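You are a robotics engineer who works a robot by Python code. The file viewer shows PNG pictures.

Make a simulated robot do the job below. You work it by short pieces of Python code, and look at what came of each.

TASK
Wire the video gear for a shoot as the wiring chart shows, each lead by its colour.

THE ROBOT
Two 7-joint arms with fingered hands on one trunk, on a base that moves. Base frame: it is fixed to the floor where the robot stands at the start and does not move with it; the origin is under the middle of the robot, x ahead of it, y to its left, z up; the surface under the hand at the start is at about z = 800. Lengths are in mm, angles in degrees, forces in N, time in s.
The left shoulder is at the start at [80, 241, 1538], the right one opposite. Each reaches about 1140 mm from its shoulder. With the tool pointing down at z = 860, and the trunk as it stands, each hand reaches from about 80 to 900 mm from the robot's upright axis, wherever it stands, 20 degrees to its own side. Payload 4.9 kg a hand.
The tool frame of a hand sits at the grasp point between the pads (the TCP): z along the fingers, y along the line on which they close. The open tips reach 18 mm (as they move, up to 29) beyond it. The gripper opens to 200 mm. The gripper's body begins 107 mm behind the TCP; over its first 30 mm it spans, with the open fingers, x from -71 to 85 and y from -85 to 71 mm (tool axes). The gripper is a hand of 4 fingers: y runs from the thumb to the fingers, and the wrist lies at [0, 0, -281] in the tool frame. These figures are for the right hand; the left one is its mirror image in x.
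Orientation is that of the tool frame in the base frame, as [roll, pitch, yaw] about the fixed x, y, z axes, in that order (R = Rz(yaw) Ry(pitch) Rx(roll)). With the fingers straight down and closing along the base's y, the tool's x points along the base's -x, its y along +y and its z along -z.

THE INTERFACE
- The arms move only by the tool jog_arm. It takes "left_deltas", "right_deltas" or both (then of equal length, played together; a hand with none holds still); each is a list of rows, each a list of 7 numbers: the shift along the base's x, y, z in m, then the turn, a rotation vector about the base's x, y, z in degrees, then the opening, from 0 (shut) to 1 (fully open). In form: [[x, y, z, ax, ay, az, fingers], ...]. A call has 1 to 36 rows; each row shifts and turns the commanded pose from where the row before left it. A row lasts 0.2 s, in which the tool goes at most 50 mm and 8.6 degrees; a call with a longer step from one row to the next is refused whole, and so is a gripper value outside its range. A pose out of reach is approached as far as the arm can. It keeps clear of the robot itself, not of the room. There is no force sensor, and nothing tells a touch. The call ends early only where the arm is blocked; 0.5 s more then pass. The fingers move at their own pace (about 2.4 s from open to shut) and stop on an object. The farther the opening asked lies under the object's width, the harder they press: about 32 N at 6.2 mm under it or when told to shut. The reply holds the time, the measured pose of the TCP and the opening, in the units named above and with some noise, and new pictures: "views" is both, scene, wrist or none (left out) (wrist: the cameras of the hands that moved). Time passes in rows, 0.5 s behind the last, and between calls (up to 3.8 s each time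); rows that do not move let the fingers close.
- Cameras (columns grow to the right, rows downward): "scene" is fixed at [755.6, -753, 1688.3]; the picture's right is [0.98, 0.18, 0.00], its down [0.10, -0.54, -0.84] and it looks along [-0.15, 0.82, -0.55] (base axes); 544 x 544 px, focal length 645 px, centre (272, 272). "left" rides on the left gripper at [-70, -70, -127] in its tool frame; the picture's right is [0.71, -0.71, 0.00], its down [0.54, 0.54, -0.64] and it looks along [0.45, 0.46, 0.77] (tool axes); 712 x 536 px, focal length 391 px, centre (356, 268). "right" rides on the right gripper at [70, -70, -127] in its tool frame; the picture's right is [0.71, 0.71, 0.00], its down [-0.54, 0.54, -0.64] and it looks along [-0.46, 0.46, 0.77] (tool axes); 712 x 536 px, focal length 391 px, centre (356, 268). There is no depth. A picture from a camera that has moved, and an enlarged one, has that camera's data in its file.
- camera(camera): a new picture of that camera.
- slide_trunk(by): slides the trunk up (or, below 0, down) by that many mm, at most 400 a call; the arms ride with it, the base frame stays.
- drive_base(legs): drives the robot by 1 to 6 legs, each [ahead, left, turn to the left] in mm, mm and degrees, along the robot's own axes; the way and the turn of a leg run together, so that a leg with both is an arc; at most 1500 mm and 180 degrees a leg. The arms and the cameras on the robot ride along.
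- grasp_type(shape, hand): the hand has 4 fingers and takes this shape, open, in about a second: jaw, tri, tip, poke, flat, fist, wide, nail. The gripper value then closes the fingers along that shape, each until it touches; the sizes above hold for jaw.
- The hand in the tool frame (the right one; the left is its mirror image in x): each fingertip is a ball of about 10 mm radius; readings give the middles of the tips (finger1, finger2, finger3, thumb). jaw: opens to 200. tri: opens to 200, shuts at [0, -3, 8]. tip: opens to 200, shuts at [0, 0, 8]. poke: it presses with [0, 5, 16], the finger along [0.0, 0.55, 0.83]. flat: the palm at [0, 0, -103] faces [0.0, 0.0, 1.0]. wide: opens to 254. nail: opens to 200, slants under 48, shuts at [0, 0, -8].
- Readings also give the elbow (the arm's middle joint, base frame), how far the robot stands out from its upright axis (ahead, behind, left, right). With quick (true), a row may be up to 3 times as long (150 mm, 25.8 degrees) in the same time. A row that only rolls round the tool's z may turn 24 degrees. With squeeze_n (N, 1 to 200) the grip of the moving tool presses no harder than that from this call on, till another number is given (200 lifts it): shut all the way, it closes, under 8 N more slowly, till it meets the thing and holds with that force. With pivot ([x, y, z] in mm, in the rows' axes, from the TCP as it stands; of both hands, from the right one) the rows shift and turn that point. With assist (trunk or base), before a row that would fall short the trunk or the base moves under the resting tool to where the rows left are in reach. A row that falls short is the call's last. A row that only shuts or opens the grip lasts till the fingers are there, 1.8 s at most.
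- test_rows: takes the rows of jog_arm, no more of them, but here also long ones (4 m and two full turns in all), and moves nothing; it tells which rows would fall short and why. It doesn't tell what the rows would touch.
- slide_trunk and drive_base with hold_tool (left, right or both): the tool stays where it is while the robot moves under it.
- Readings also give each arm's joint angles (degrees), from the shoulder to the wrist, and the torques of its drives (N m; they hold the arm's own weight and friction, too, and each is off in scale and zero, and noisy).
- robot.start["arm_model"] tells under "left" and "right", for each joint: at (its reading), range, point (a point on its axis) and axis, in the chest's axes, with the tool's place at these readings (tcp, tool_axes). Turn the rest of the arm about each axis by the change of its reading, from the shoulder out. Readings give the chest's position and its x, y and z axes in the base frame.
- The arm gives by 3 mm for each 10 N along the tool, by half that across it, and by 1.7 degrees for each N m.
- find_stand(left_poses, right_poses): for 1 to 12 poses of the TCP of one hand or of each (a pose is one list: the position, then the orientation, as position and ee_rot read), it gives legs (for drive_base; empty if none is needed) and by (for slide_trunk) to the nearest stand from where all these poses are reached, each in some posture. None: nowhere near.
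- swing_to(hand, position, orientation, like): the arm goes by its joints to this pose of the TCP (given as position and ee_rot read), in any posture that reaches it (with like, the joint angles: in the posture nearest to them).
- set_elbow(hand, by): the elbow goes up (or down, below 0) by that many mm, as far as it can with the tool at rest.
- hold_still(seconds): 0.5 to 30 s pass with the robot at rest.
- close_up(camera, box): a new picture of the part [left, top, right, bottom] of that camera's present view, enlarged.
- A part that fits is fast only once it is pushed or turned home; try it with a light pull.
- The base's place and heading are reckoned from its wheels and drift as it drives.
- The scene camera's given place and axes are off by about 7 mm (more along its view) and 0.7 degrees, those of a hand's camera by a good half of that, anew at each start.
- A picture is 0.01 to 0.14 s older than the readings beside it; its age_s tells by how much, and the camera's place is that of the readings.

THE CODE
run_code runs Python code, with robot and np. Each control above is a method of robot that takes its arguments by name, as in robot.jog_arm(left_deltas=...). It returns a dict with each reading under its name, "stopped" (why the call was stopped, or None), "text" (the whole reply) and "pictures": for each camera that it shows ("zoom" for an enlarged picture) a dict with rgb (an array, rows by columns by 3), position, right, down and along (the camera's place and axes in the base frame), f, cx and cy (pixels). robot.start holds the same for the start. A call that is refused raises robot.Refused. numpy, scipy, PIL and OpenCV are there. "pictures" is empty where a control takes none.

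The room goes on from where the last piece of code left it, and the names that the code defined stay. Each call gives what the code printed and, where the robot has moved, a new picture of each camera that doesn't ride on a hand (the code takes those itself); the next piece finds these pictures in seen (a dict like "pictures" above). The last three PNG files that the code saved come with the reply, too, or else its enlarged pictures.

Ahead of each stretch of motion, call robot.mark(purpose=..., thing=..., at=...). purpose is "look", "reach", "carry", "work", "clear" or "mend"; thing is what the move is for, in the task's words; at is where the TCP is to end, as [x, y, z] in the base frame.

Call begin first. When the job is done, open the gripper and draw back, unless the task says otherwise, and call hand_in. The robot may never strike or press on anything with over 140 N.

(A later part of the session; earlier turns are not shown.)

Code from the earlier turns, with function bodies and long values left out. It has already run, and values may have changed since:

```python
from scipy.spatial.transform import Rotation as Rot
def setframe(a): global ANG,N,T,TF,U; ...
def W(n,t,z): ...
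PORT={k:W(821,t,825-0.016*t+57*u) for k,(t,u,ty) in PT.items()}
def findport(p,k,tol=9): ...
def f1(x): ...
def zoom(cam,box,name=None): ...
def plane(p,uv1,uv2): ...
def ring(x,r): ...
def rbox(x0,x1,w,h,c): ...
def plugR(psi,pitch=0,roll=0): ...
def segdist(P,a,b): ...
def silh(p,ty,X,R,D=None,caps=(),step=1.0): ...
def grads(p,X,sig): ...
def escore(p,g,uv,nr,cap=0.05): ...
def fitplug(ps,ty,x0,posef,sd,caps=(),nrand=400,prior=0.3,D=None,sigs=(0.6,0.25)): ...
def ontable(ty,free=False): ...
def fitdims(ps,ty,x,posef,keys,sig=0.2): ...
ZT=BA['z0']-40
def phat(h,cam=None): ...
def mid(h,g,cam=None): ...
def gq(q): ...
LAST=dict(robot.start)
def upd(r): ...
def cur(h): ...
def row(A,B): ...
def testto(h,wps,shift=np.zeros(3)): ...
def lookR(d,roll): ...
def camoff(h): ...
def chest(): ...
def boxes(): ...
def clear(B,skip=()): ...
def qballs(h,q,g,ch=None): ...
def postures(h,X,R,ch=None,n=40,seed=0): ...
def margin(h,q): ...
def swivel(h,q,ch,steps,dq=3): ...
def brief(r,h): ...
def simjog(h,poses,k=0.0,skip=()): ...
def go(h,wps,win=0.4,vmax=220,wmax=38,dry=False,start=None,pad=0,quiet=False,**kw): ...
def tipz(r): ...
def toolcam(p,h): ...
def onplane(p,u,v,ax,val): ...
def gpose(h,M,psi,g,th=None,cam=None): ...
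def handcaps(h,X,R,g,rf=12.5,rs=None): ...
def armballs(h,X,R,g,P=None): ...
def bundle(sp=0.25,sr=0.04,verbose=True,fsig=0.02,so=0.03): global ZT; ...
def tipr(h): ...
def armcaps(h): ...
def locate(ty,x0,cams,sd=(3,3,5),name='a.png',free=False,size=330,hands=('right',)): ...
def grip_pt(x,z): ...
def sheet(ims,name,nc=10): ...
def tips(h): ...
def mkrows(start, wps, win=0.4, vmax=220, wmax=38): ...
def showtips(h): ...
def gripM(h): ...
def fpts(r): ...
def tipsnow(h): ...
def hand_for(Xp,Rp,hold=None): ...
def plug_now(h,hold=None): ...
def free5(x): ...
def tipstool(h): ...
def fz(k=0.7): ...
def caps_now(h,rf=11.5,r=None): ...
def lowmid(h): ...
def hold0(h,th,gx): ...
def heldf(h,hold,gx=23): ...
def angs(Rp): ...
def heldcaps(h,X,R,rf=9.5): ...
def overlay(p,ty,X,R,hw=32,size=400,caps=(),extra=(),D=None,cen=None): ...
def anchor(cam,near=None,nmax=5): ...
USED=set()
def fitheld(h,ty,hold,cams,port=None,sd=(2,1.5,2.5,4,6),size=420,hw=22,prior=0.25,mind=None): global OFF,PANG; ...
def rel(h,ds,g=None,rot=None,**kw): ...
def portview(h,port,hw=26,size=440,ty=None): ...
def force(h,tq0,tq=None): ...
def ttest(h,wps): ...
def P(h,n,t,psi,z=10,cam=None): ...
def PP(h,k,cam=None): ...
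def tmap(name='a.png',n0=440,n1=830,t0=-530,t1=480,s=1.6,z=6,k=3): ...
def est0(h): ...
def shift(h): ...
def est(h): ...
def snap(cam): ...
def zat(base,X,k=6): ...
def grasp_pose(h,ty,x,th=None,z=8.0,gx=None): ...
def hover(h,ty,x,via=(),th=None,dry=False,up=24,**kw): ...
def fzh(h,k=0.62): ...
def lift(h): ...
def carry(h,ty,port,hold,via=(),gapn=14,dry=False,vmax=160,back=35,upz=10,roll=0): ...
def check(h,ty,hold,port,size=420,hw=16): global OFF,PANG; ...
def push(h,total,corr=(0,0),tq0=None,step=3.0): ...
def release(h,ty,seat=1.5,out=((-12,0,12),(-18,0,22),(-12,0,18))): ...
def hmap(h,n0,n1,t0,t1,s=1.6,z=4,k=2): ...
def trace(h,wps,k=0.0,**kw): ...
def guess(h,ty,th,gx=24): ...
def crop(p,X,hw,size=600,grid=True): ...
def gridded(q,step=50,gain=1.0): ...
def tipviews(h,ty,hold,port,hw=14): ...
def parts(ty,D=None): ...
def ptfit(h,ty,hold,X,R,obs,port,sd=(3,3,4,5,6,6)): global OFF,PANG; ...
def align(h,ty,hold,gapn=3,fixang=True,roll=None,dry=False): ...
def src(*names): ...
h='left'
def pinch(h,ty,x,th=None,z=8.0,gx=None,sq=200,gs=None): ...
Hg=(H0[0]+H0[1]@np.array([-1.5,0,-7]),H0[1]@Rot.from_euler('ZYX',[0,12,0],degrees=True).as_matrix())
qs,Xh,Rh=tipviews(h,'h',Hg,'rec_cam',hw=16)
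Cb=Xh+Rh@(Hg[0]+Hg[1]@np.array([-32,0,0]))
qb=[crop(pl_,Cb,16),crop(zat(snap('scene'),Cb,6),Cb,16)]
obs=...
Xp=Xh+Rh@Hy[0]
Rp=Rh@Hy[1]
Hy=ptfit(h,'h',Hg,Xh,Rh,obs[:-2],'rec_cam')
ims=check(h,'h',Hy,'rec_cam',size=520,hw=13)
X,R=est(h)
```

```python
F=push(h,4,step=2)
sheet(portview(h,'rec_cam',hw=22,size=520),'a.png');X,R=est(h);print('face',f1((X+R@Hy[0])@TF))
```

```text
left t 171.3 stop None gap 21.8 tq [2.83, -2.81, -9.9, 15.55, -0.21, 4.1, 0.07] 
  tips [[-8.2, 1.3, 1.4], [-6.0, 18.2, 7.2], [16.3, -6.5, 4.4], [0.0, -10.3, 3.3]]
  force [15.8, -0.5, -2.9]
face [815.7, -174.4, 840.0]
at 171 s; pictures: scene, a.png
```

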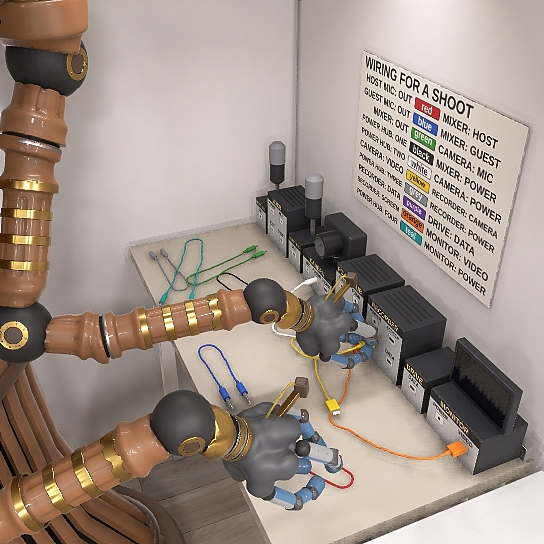

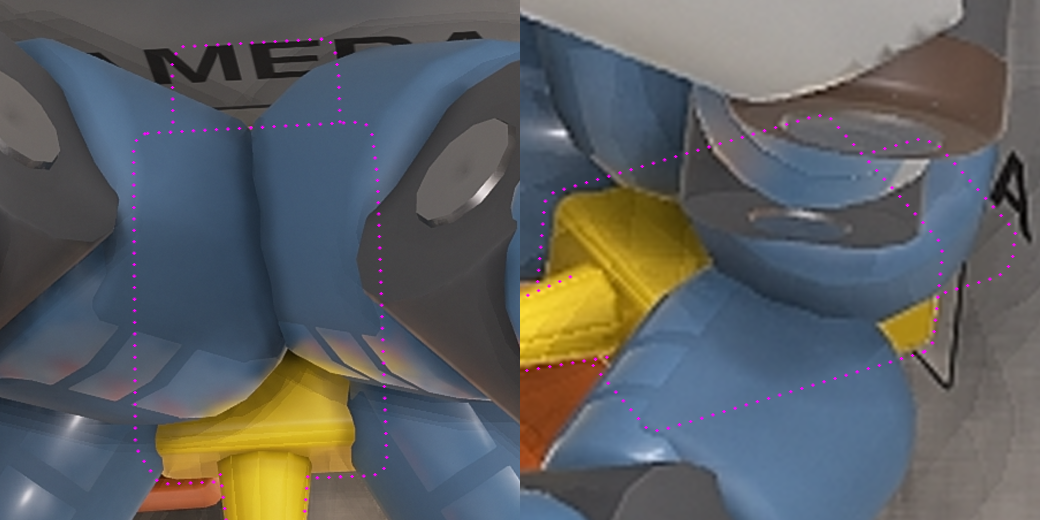

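```python
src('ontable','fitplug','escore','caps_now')
def locate6(ty,x0,cams,sd=(3,3,2,5,5,6),size=440,hands=('right','left')):
    def f(x): return W(x[0],x[1],ZT+x[2]),plugR(x[3],x[4],x[5])
    X,R=f(x0);ps=[]
    for c in cams:
        b=snap(c);d=(X-b['position'])@b['along'];ps.append(zat(b,X-R[:,0]*12,float(np.clip(536*d/(b['f']*85),1.2,6))))
    caps=sum([caps_now(h) for h in hands],[])
    x,s=fitplug(ps,ty,list(x0),f,list(sd),caps);print('plug',f1(x),round(s,2))
    return x,[overlay(p,ty,*f(x),size=size,hw=36,caps=caps) for p in ps]
x6,ims=locate6('h',(667,-285,11,-103,10,0),['right','scene'],size=600);sheet(ims,'a.png')
```

```text
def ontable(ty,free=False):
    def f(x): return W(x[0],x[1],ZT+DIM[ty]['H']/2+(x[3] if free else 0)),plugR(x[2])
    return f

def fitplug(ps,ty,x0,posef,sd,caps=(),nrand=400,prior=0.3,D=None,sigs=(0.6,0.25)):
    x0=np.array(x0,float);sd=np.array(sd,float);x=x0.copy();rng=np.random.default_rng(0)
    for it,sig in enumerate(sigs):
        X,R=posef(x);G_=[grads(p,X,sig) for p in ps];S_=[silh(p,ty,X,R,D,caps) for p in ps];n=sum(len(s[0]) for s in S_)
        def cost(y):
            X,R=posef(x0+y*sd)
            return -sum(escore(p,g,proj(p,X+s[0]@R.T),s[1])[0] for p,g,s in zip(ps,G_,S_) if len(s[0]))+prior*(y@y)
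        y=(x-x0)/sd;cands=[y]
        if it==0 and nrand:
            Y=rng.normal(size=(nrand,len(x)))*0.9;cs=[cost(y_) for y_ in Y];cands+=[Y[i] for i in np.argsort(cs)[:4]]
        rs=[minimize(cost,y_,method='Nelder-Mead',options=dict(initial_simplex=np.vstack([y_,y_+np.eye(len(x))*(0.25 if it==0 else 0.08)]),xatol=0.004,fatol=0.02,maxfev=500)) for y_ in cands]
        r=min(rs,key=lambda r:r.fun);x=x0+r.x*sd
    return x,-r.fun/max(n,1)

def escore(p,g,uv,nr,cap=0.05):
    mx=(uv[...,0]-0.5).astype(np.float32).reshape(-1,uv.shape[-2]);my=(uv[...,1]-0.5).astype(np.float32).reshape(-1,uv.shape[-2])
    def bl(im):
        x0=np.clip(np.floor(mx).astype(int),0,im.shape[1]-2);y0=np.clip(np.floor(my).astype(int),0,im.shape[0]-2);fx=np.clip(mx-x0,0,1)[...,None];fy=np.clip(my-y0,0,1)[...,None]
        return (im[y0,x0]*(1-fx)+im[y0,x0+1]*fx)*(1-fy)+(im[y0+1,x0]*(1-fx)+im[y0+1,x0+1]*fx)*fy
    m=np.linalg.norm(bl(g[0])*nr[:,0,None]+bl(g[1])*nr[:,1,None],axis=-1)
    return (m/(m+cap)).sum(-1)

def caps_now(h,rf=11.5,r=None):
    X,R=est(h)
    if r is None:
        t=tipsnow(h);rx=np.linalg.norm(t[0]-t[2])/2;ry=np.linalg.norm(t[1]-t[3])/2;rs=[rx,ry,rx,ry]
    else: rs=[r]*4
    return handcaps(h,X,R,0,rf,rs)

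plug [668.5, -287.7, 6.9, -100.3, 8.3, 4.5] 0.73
at 171 s; pictures: scene, a.png
```

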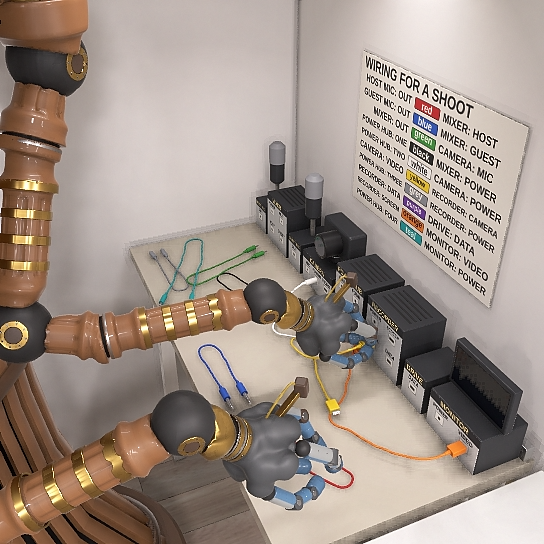

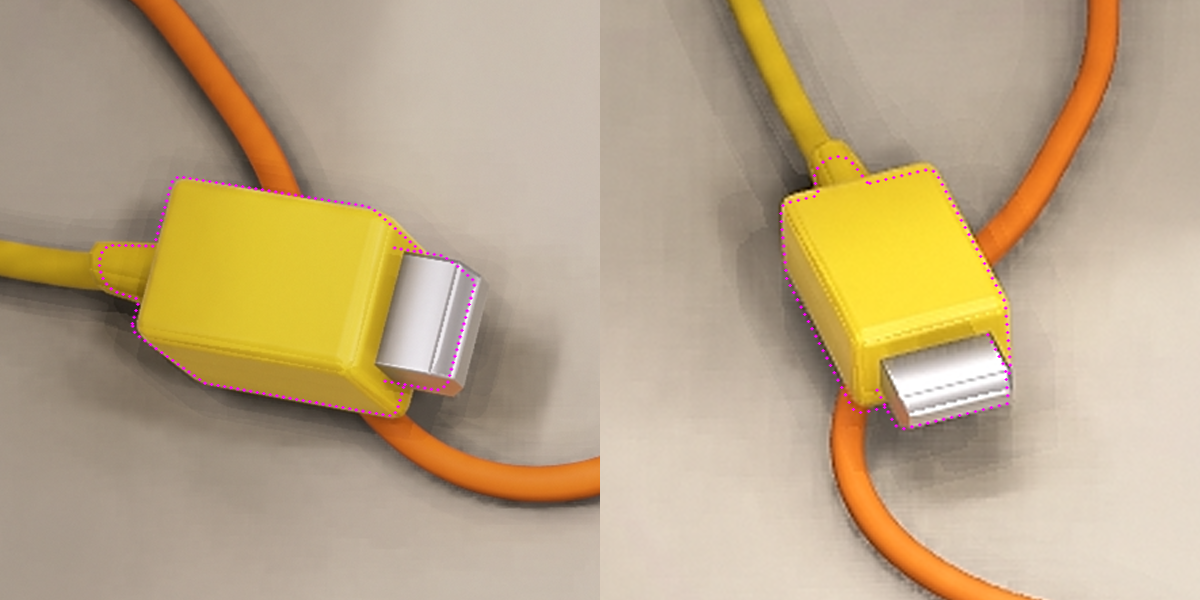

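```python
robot.mark(purpose='clear',thing='yellow lead plug',at=[float(v) for v in est(h)[0]+W(-58,0,55)])
release(h,'h',seat=0);USED.add('rec_cam')
sheet(portview(h,'rec_cam',hw=26,size=520),'a.png')
xy1=(668,-286,-100.5)
X1,R1=grasp_pose(h,'h',xy1,45,gx=40)
wp=[(X1+U*55,R1,42),(X1+U*22,R1,42,80)]
trace(h,wp)
```

```text
left t 173.4 stop None gap 36.0 tq [-0.55, -10.39, -10.66, 13.15, -0.1, 2.0, 0.18] 
  tips [[-28.0, 0.0, 7.8], [0.5, 28.5, 8.4], [26.8, -0.5, 7.6], [-0.2, -27.9, 7.2]]
18 rows; q [ 41.  -1. -26. 109.  44. -97.  63.] err 0 elbow t [-107, -73, -16, 21, 41, 54, 63, 70, 72, 72] clear (47, 'finger', 'rec/hub')
   ['every row is in reach']
at 173 s; pictures: scene, a.png
```

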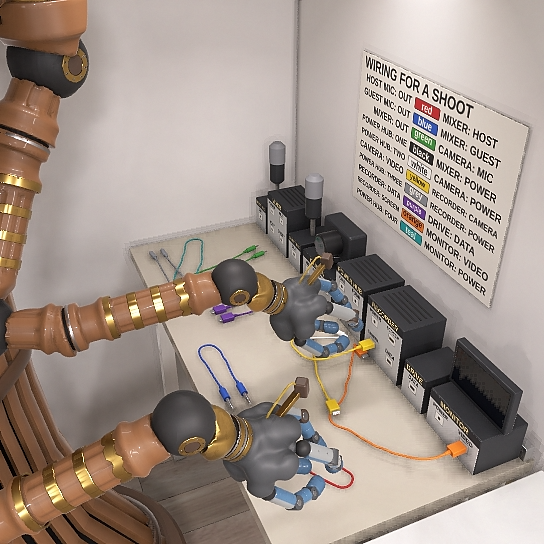

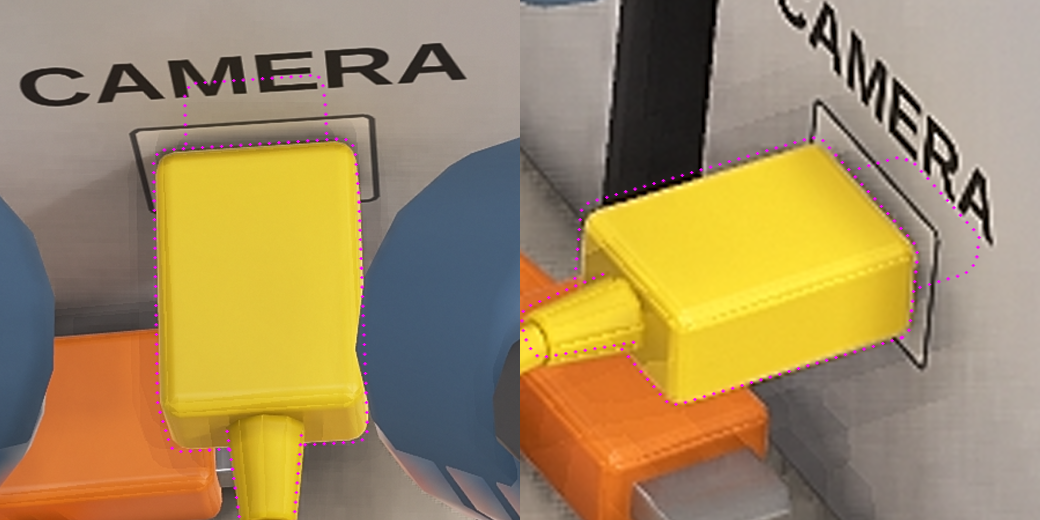

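```python
robot.mark(purpose='reach',thing='yellow lead, second plug',at=[float(v) for v in X1])
go(h,wp)
x6,ims=locate6('h',(668,-286,10.5,-100.5,10,3),['left','right','scene'],sd=(2,2,1.5,3,4,4),size=450);sheet(ims+[fzh(h)],'a.png')
tmap('m.png',560,830,-480,160,2.4)
```

```text
left t 178.9 stop None gap 41.5 q [ 59.  -3. -43. 110.  43. -98.  62.] elb [323.  68. 962.] tq [-1.4, 10.08, -2.48, 13.9, 1.72, 0.69, 0.17]
  err [1.0, -0.4, 1.5] [-0.3 -0.1  0.1]
plug [664.4, -290.8, 10.8, -101.2, 7.9, 5.4] 0.58
at 179 s; pictures: scene, a.png, m.png
```

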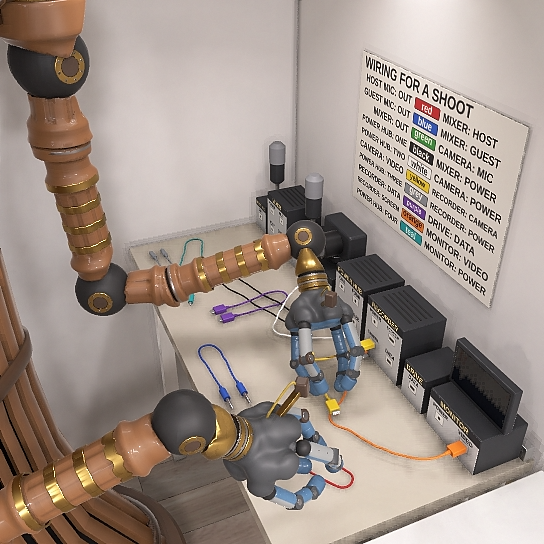

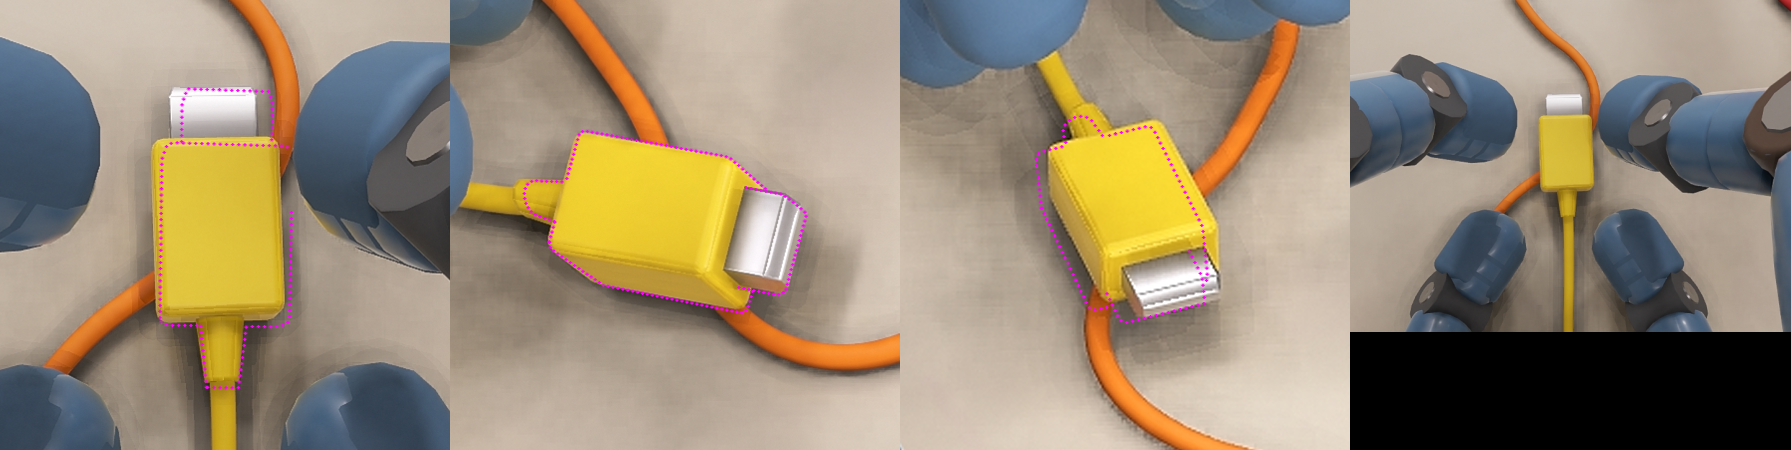

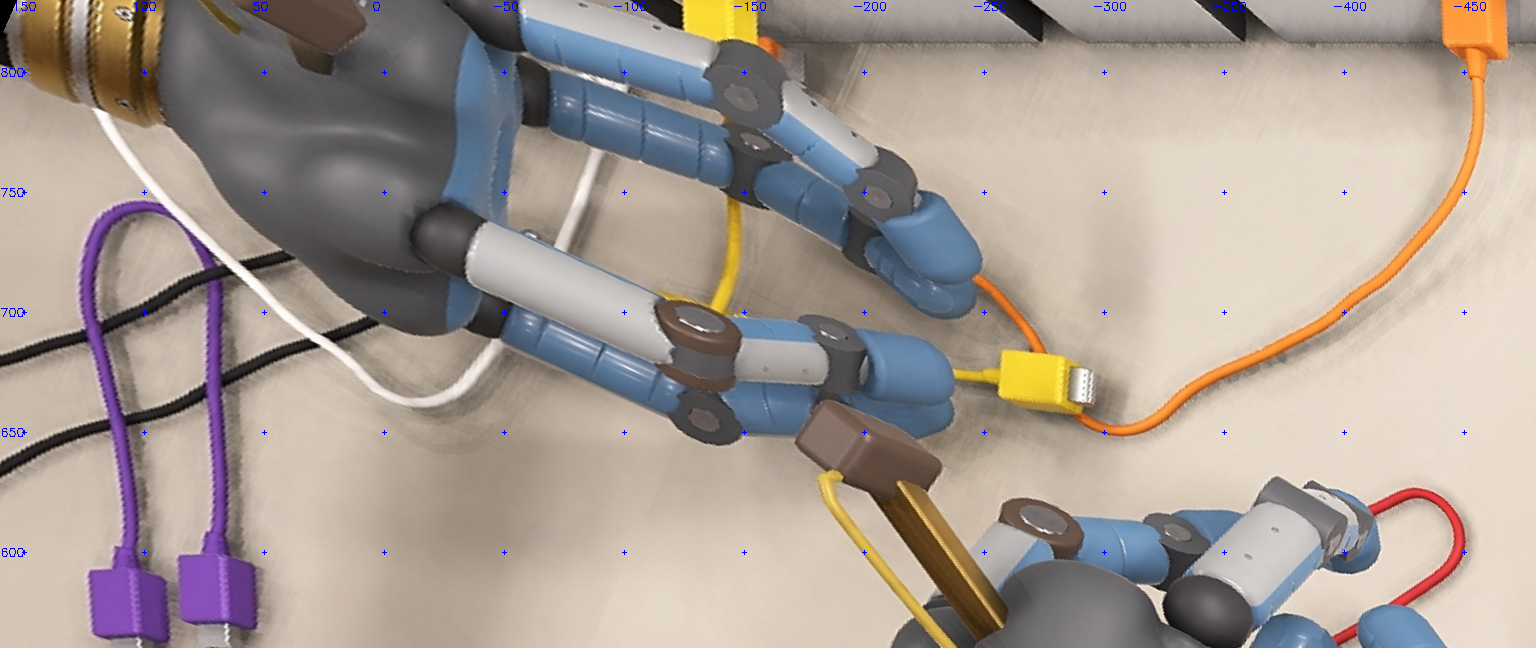

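```python
x6,ims=locate6('h',(668,-286,10.5,-100.5,10,3),['left','scene'],sd=(2,2,1.5,3,4,4),size=450)
im=hmap('left',620,760,-340,-190,s=6,z=2.2,k=3)
sheet([im]+ims,'a.png');showtips(h)
```

```text
plug [666.2, -291.6, 11.8, -98.9, 5.7, 1.4] 0.78
  tips [[-30.2, 0.0, 7.8], [0.1, 31.2, 8.1], [30.0, 0.2, 8.0], [0.8, -30.9, 7.6]] 
  in table frame [[692.4, -277.2, 58.7], [698.7, -247.4, 27.6], [656.2, -240.1, 28.1], [649.4, -269.0, 58.7]]
at 179 s; pictures: scene, a.png
```

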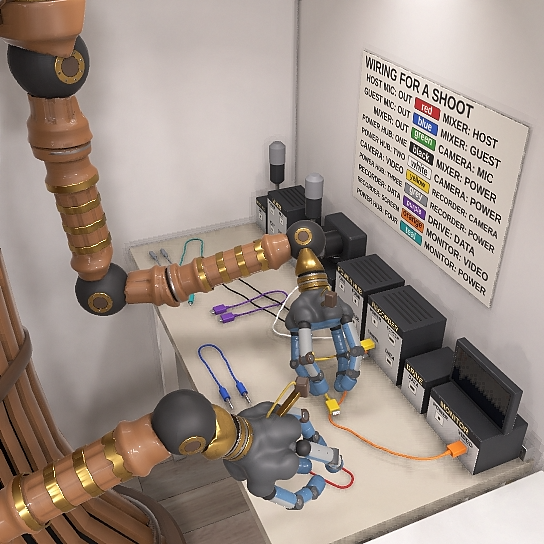

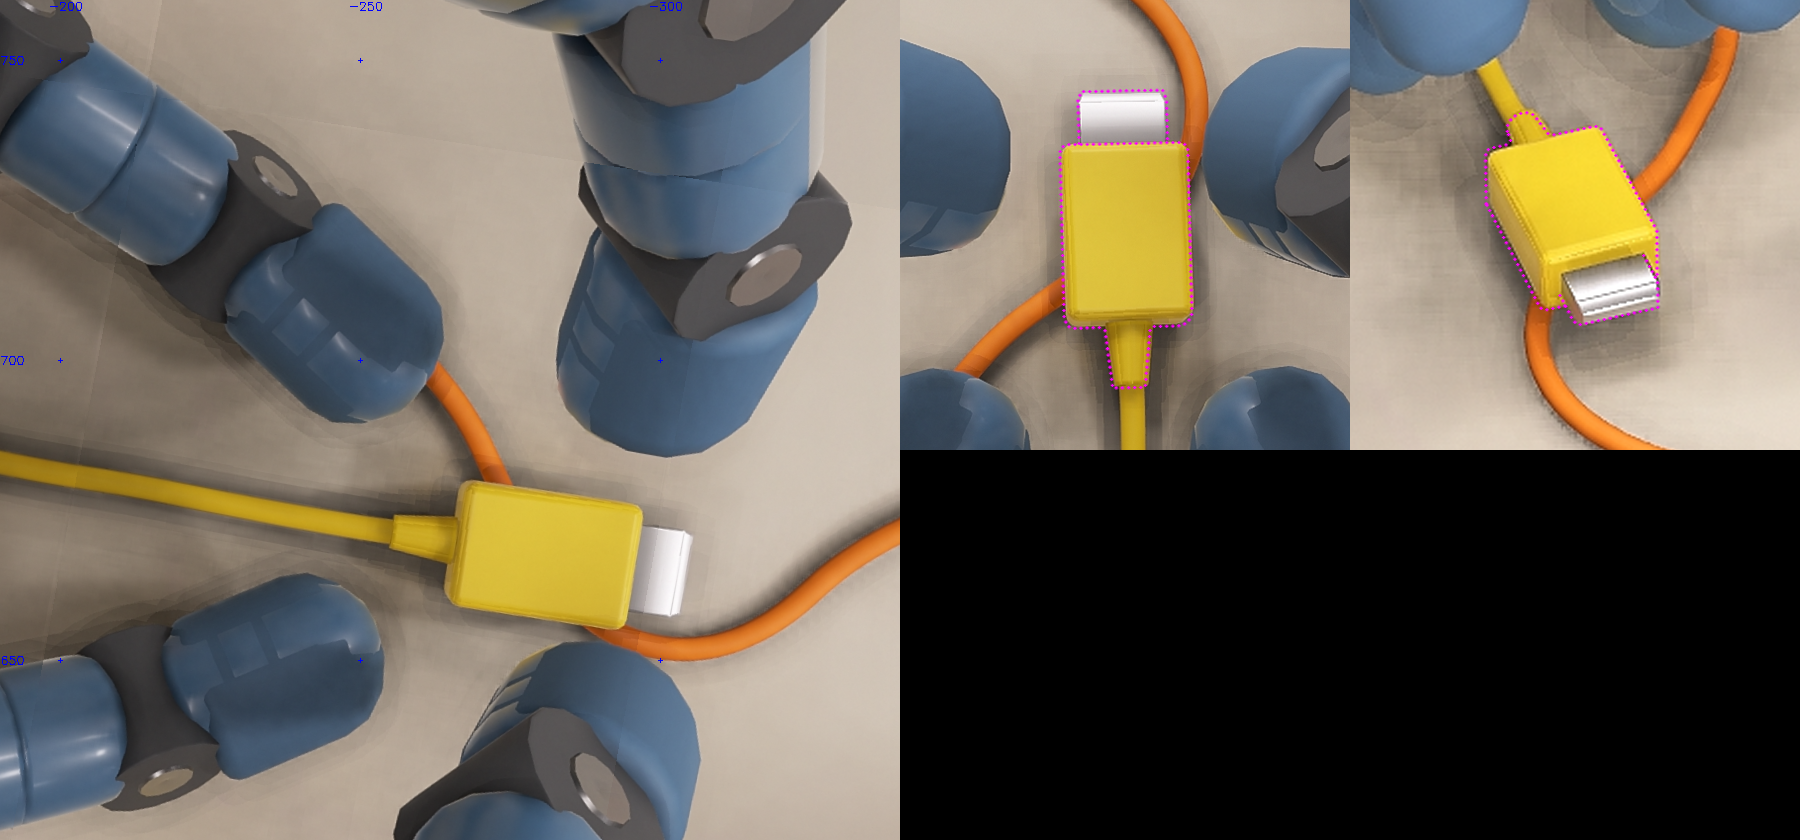

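```python
xy1=(666.2,-291.6,-98.9)
Xa,Ra=grasp_pose(h,'h',xy1,45,z=9,gx=45);Xb,Rb=grasp_pose(h,'h',xy1,45,z=9,gx=22)
print([f1((Xb+Rb@np.array(d))@TF-[0,0,ZT]) for d in ([0,31,8],[31,0,8])])
Xa=Xa+U*3.5;Xb=Xb+U*3.5
go(h,[(Xa,Ra,42,40),(Xb,Rb,42,30)],win=0.2);showtips(h)
x6,ims=locate6('h',(666,-292,10,-99,5,1),['left','scene'],sd=(3,3,2.5,5,4,4),size=450);sheet(ims+[fzh(h)],'a.png')
```

```text
[[691.8, -269.6, 5.2], [648.5, -262.8, 5.2]]
left t 180.9 stop None gap 41.6 q [ 57.  -4. -44. 108.  41. -94.  64.] elb [311.  63. 959.] tq [-2.18, 6.43, -3.6, 11.9, 1.04, 0.55, 0.07]
  err [-2.4, 1.9, 1.6] [ 0.3 -0.1 -0. ]
  tips [[-30.2, 0.0, 7.8], [0.2, 29.5, 8.0], [30.0, 0.2, 8.0], [0.8, -30.9, 7.6]] 
  in table frame [[684.1, -297.7, 41.0], [688.1, -268.1, 11.1], [646.9, -261.3, 10.8], [640.9, -290.8, 41.1]]
plug [665.4, -291.5, 12.4, -97.5, 1.7, 1.6] 0.74
at 181 s; pictures: scene, a.png
```

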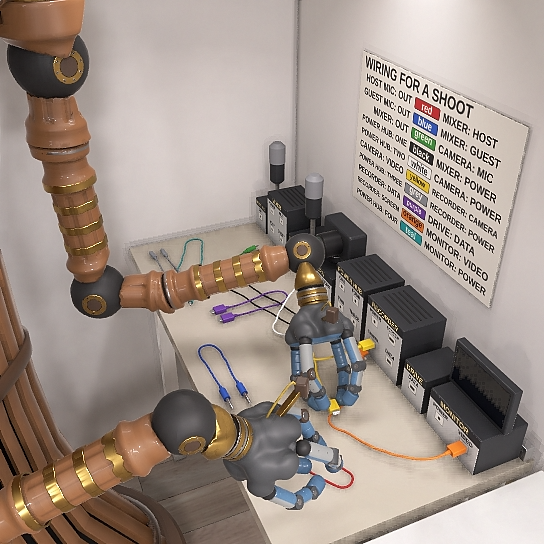

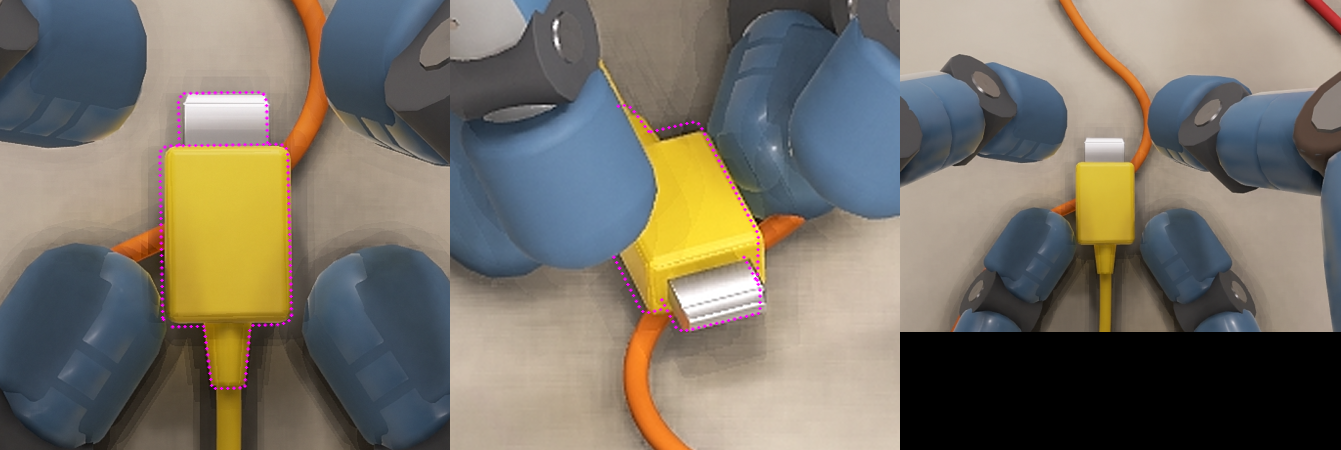

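```python
d=3.2*np.array([-.13,-.99])+1.4*np.array([.99,-.13])
r=rel(h,[[d[0],d[1],-1,0,0,0,42],[0,0,-1.5,0,0,0,18],[0,0,-1,0,0,0,18],[0,0,0,0,0,0,18]],squeeze_n=15);showtips(h)
C=W(667,-275,ZT+10)
sheet([zat(snap('left'),C,4)['rgb'],zat(snap('scene'),C,6)['rgb'],zat(snap('right'),C,4)['rgb']],'a.png')
```

```text
left t 182.1 stop None gap 22.6 tq [-1.18, 8.07, -2.75, 14.53, 1.78, 0.69, 0.15] 
  tips [[-10.1, 2.0, 2.5], [-4.7, 19.5, 6.4], [16.1, -6.8, 5.7], [0.0, -10.0, 2.7]]
  tips [[-10.1, 2.0, 2.5], [-4.7, 19.5, 6.4], [16.1, -6.8, 5.7], [0.0, -10.0, 2.7]] 
  in table frame [[675.0, -287.2, 28.7], [684.8, -280.0, 14.5], [651.6, -277.0, 17.7], [659.4, -285.8, 29.5]]
at 182 s; pictures: scene, a.png
```

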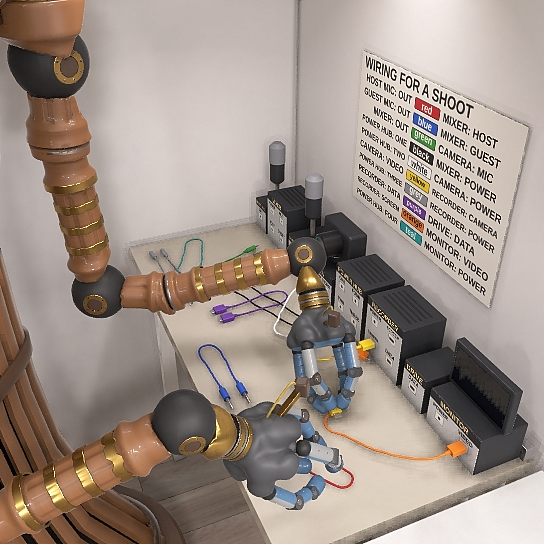

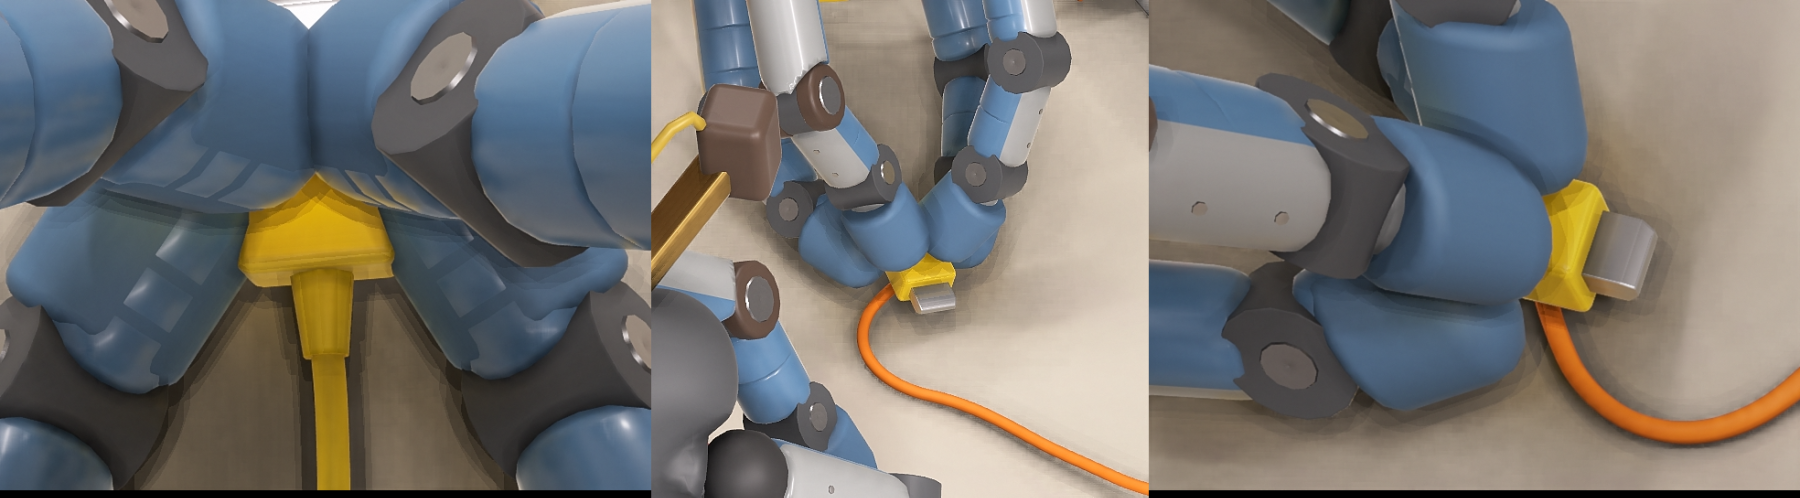

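```python
X,R=est(h)
Hg=(Hy[0]+Hy[1]@np.array([-4,0,0]),Hy[1]@Rot.from_euler('ZYX',[-1,-5,4],degrees=True).as_matrix())
print(f1((X+R@Hg[0])@TF-[0,0,ZT]),angs(R@Hg[1]))
def HP(n,t,z,psi,hold,pitch=0,roll=0): return hand_for(W(n,t,ZT+z),plugR(psi,pitch,roll),hold)
via=[(X+U*20,R,18,50),HP(650,-270,62,-92,Hg)+(18,),HP(580,-190,70,-68,Hg)+(18,),HP(565,-80,70,-38,Hg)+(18,),HP(620,10,65,-12,Hg)+(18,)]
Xt,Rt=hand_for(PORT['cam_video']-N*24,plugR(0),Hg)
wp=via+[(Xt-N*40+U*12,Rt,18),(Xt,Rt,18,70)]
trace(h,wp,vmax=160)
```

```text
[664.5, -298.9, 9.7] [-98.0, -3.4, -0.9]
24 rows; q [107. -48. -43. 128.   7. -55.  81.] err 0 elbow t [65, 66, 51, 3, -42, -81, -121, -160, -195, -212, -222, -218, -215] clear (20, 'finger', 'row')
   ['every row is in reach']
at 182 s; pictures: scene
```

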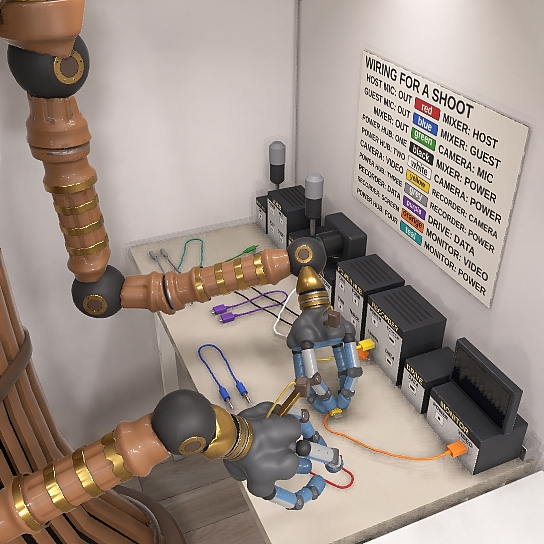

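```python
robot.mark(purpose='carry',thing='yellow lead, second plug',at=[float(v) for v in Xt])
r=go(h,via[:4],vmax=160);print(r['left_fingertips'])
tmap('m.png',470,830,-480,200,2.4);sheet([snap('left')['rgb'],snap('right')['rgb']],'a.png')
```

```text
left t 187.6 stop None gap 21.9 q [  9. -52.   2. 144.  17. -45. 113.] elb [   4.  225. 1102.] tq [-0.35, -9.69, -2.28, 15.96, 0.56, 1.64, 0.03]
  err [0.6, 0.9, -0.8] [0.  0.  0.1]
[[-10.1, 2.0, 2.5], [-4.7, 19.5, 6.4], [16.3, -8.1, 5.9], [0.0, -10.0, 2.7]]
at 188 s; pictures: scene, m.png, a.png
```

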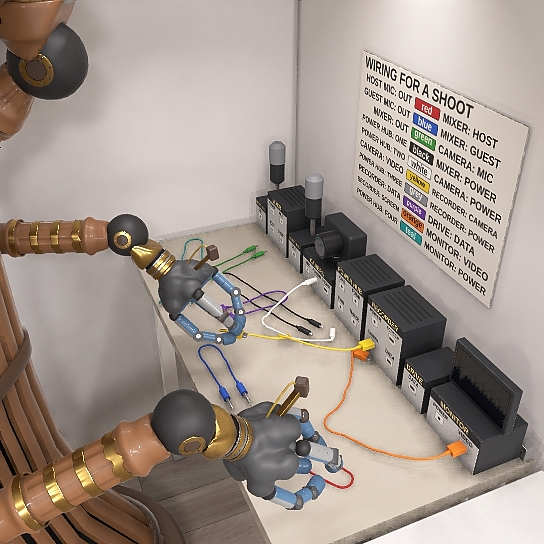

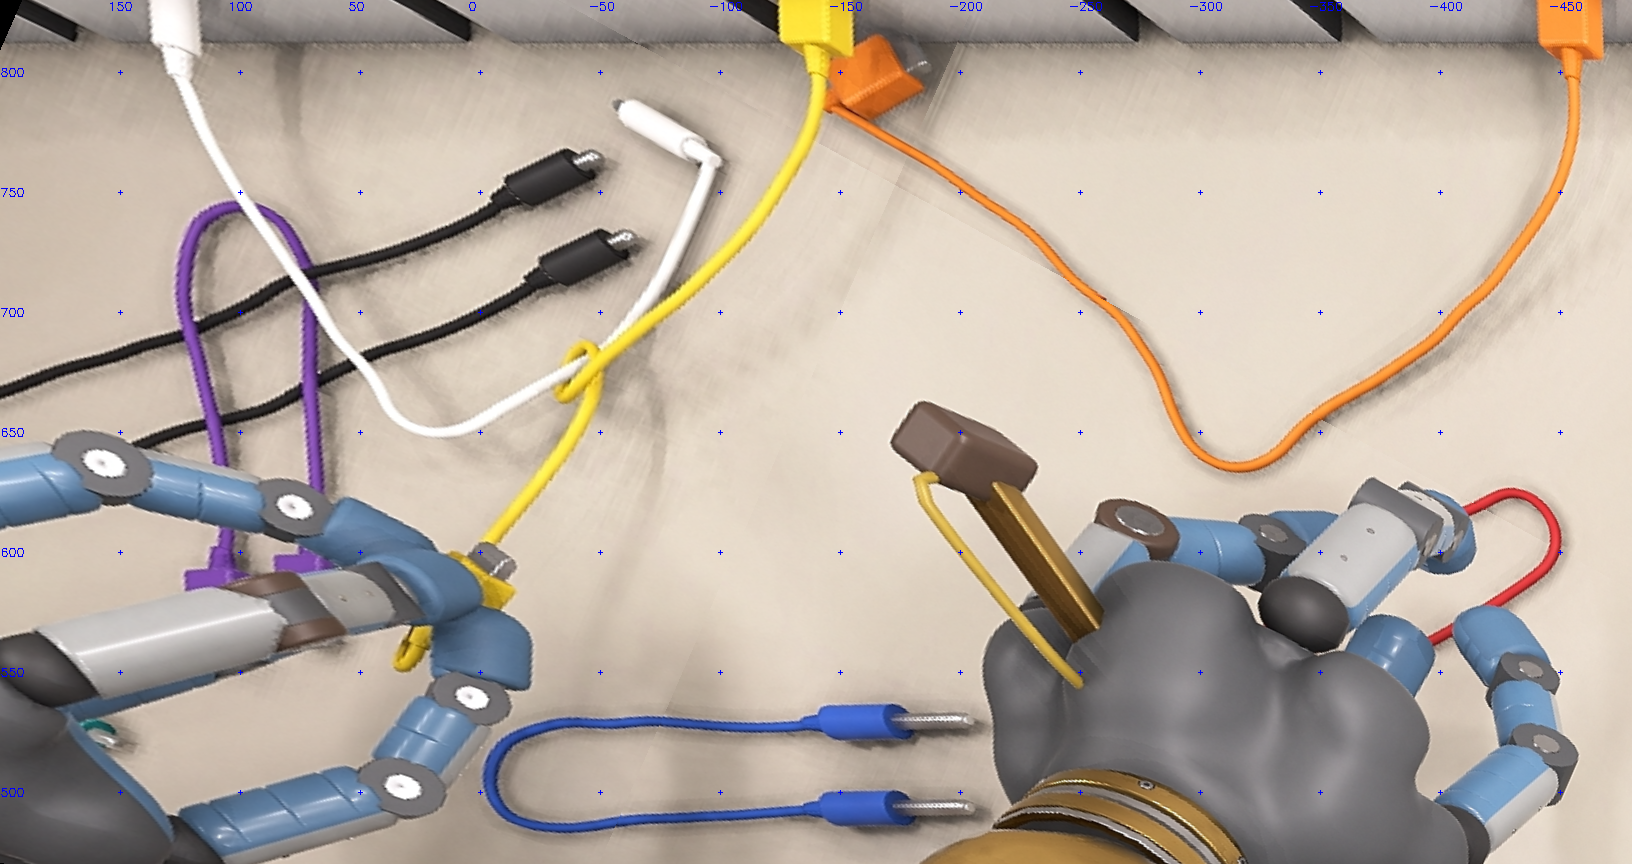

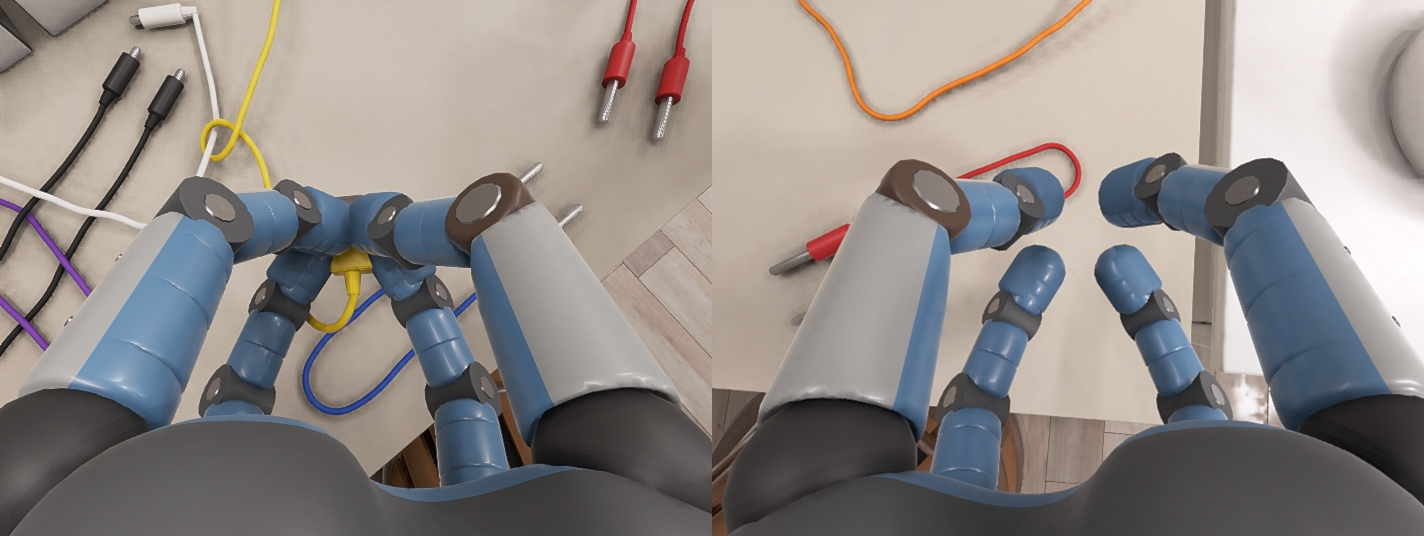

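```python
w1=HP(538,-152,62,-42,Hg)
robot.mark(purpose='work',thing='white lead, towed off the gear by the yellow lead',at=[float(v) for v in w1[0]])
r=go(h,[w1+(18,90)]);print(r['left_fingertips'])
tmap('m.png',470,830,-480,200,2.4)
```

```text
left t 189.4 stop None gap 21.9 q [  8. -50.  -9. 142.   4. -45. 119.] elb [  18.  220. 1085.] tq [-0.45, -7.86, -3.43, 15.7, 0.57, 1.92, 0.12]
  err [-1.0, -0.9, -0.1] [0.2 0.1 0.2]
[[-10.1, 2.0, 2.5], [-6.0, 17.9, 5.6], [16.3, -8.1, 5.9], [0.0, -10.0, 2.7]]
at 189 s; pictures: scene, m.png
```

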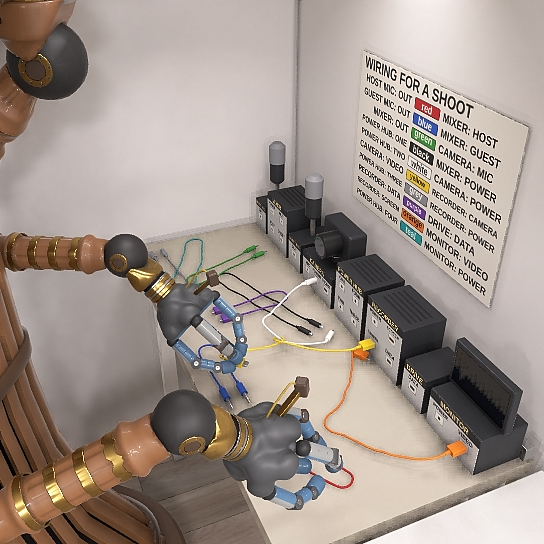

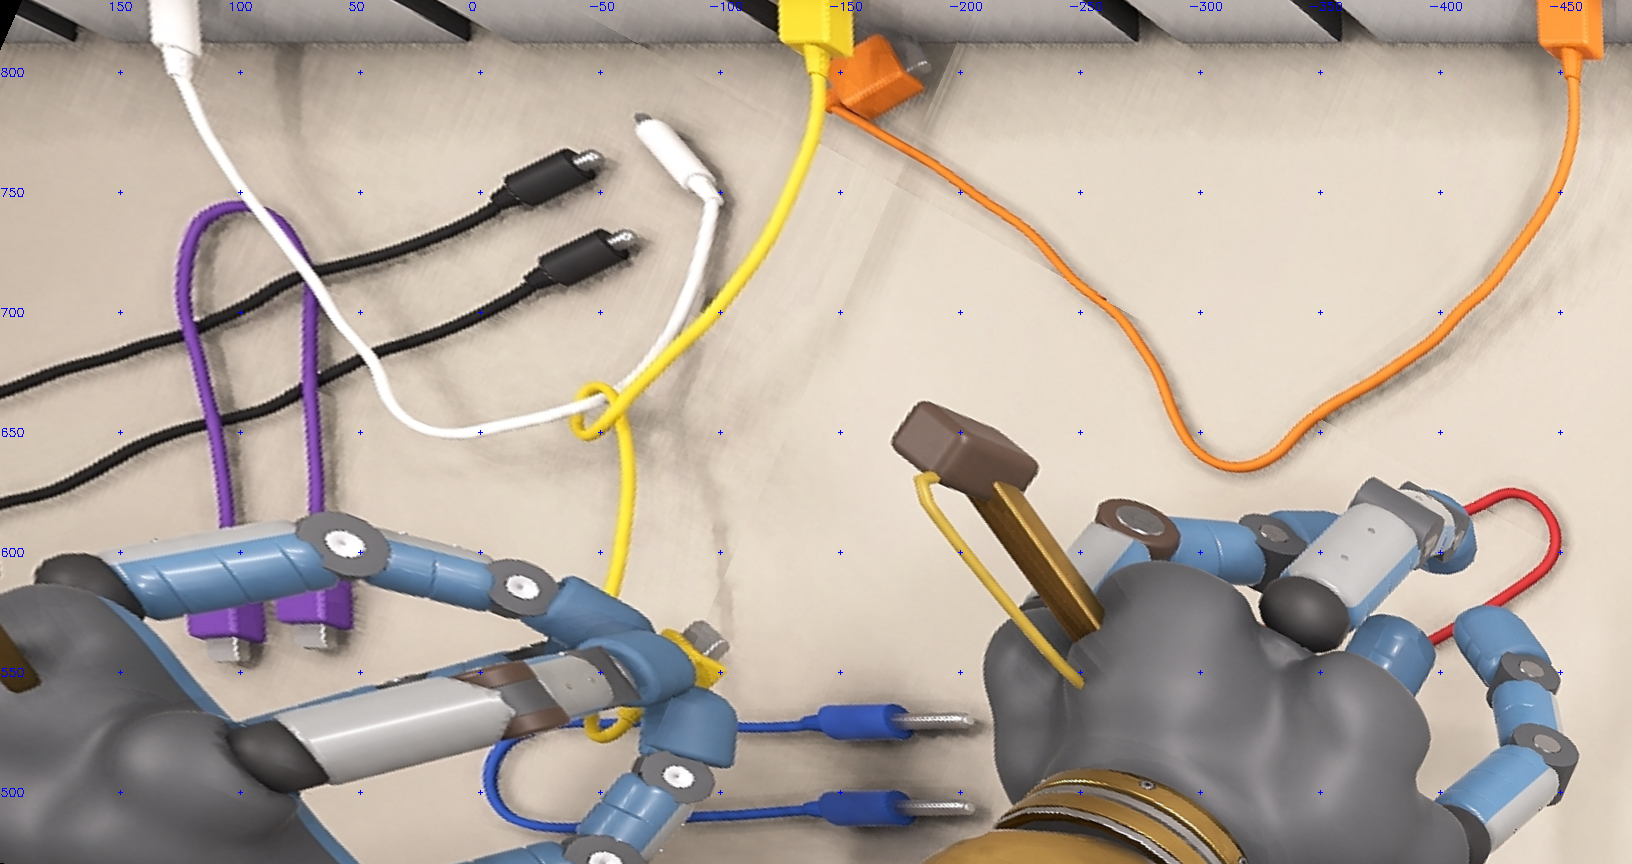

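```python
wp=[HP(590,-60,68,-22,Hg)+(18,),HP(670,15,66,-5,Hg)+(18,),(Xt-N*40+U*12,Rt,18),(Xt,Rt,18,70)]
trace(h,wp,vmax=160)
robot.mark(purpose='carry',thing='yellow lead, second plug',at=[float(v) for v in Xt])
r=go(h,wp,vmax=160);print(r['left_fingertips'])
H3,ims=fitheld(h,'h',Hg,['left','scene'],'cam_video',sd=(2.5,2,2.5,4,6,5),size=520);sheet(ims+[fzh(h)],'a.png')
tmap('m.png',470,830,-480,200,2.0)
```

```text
14 rows; q [ 38. -24. -11. 128.  -8. -55. 139.] err 0 elbow t [219, 202, 158, 112, 80, 70, 70, 70] clear (20, 'finger', 'row')
   ['every row is in reach']
left t 192.5 stop None gap 21.8 q [ 12. -25.   8. 128. -10. -57. 152.] elb [164. 150. 986.] tq [-0.72, 2.97, -0.56, 16.1, -0.2, 1.9, 0.09]
  err [1.3, 0.3, 1.7] [-0.3 -0.  -0.3]
[[-10.1, 2.0, 2.5], [-6.0, 17.9, 5.6], [16.3, -8.1, 5.9], [0.0, -10.0, 2.7]]
  left anchored [-0.4, -0.1, -0.9] 3
  rays miss by [1.1, 1.1]
held [-1.5, -0.4, 1.2, -3.0, 4.7, 5.6] 0.41 angles [-3.3, 4.8, 5.3] tip-port [-15.8, -2.2, 4.6]
at 193 s; pictures: scene, a.png, m.png
```

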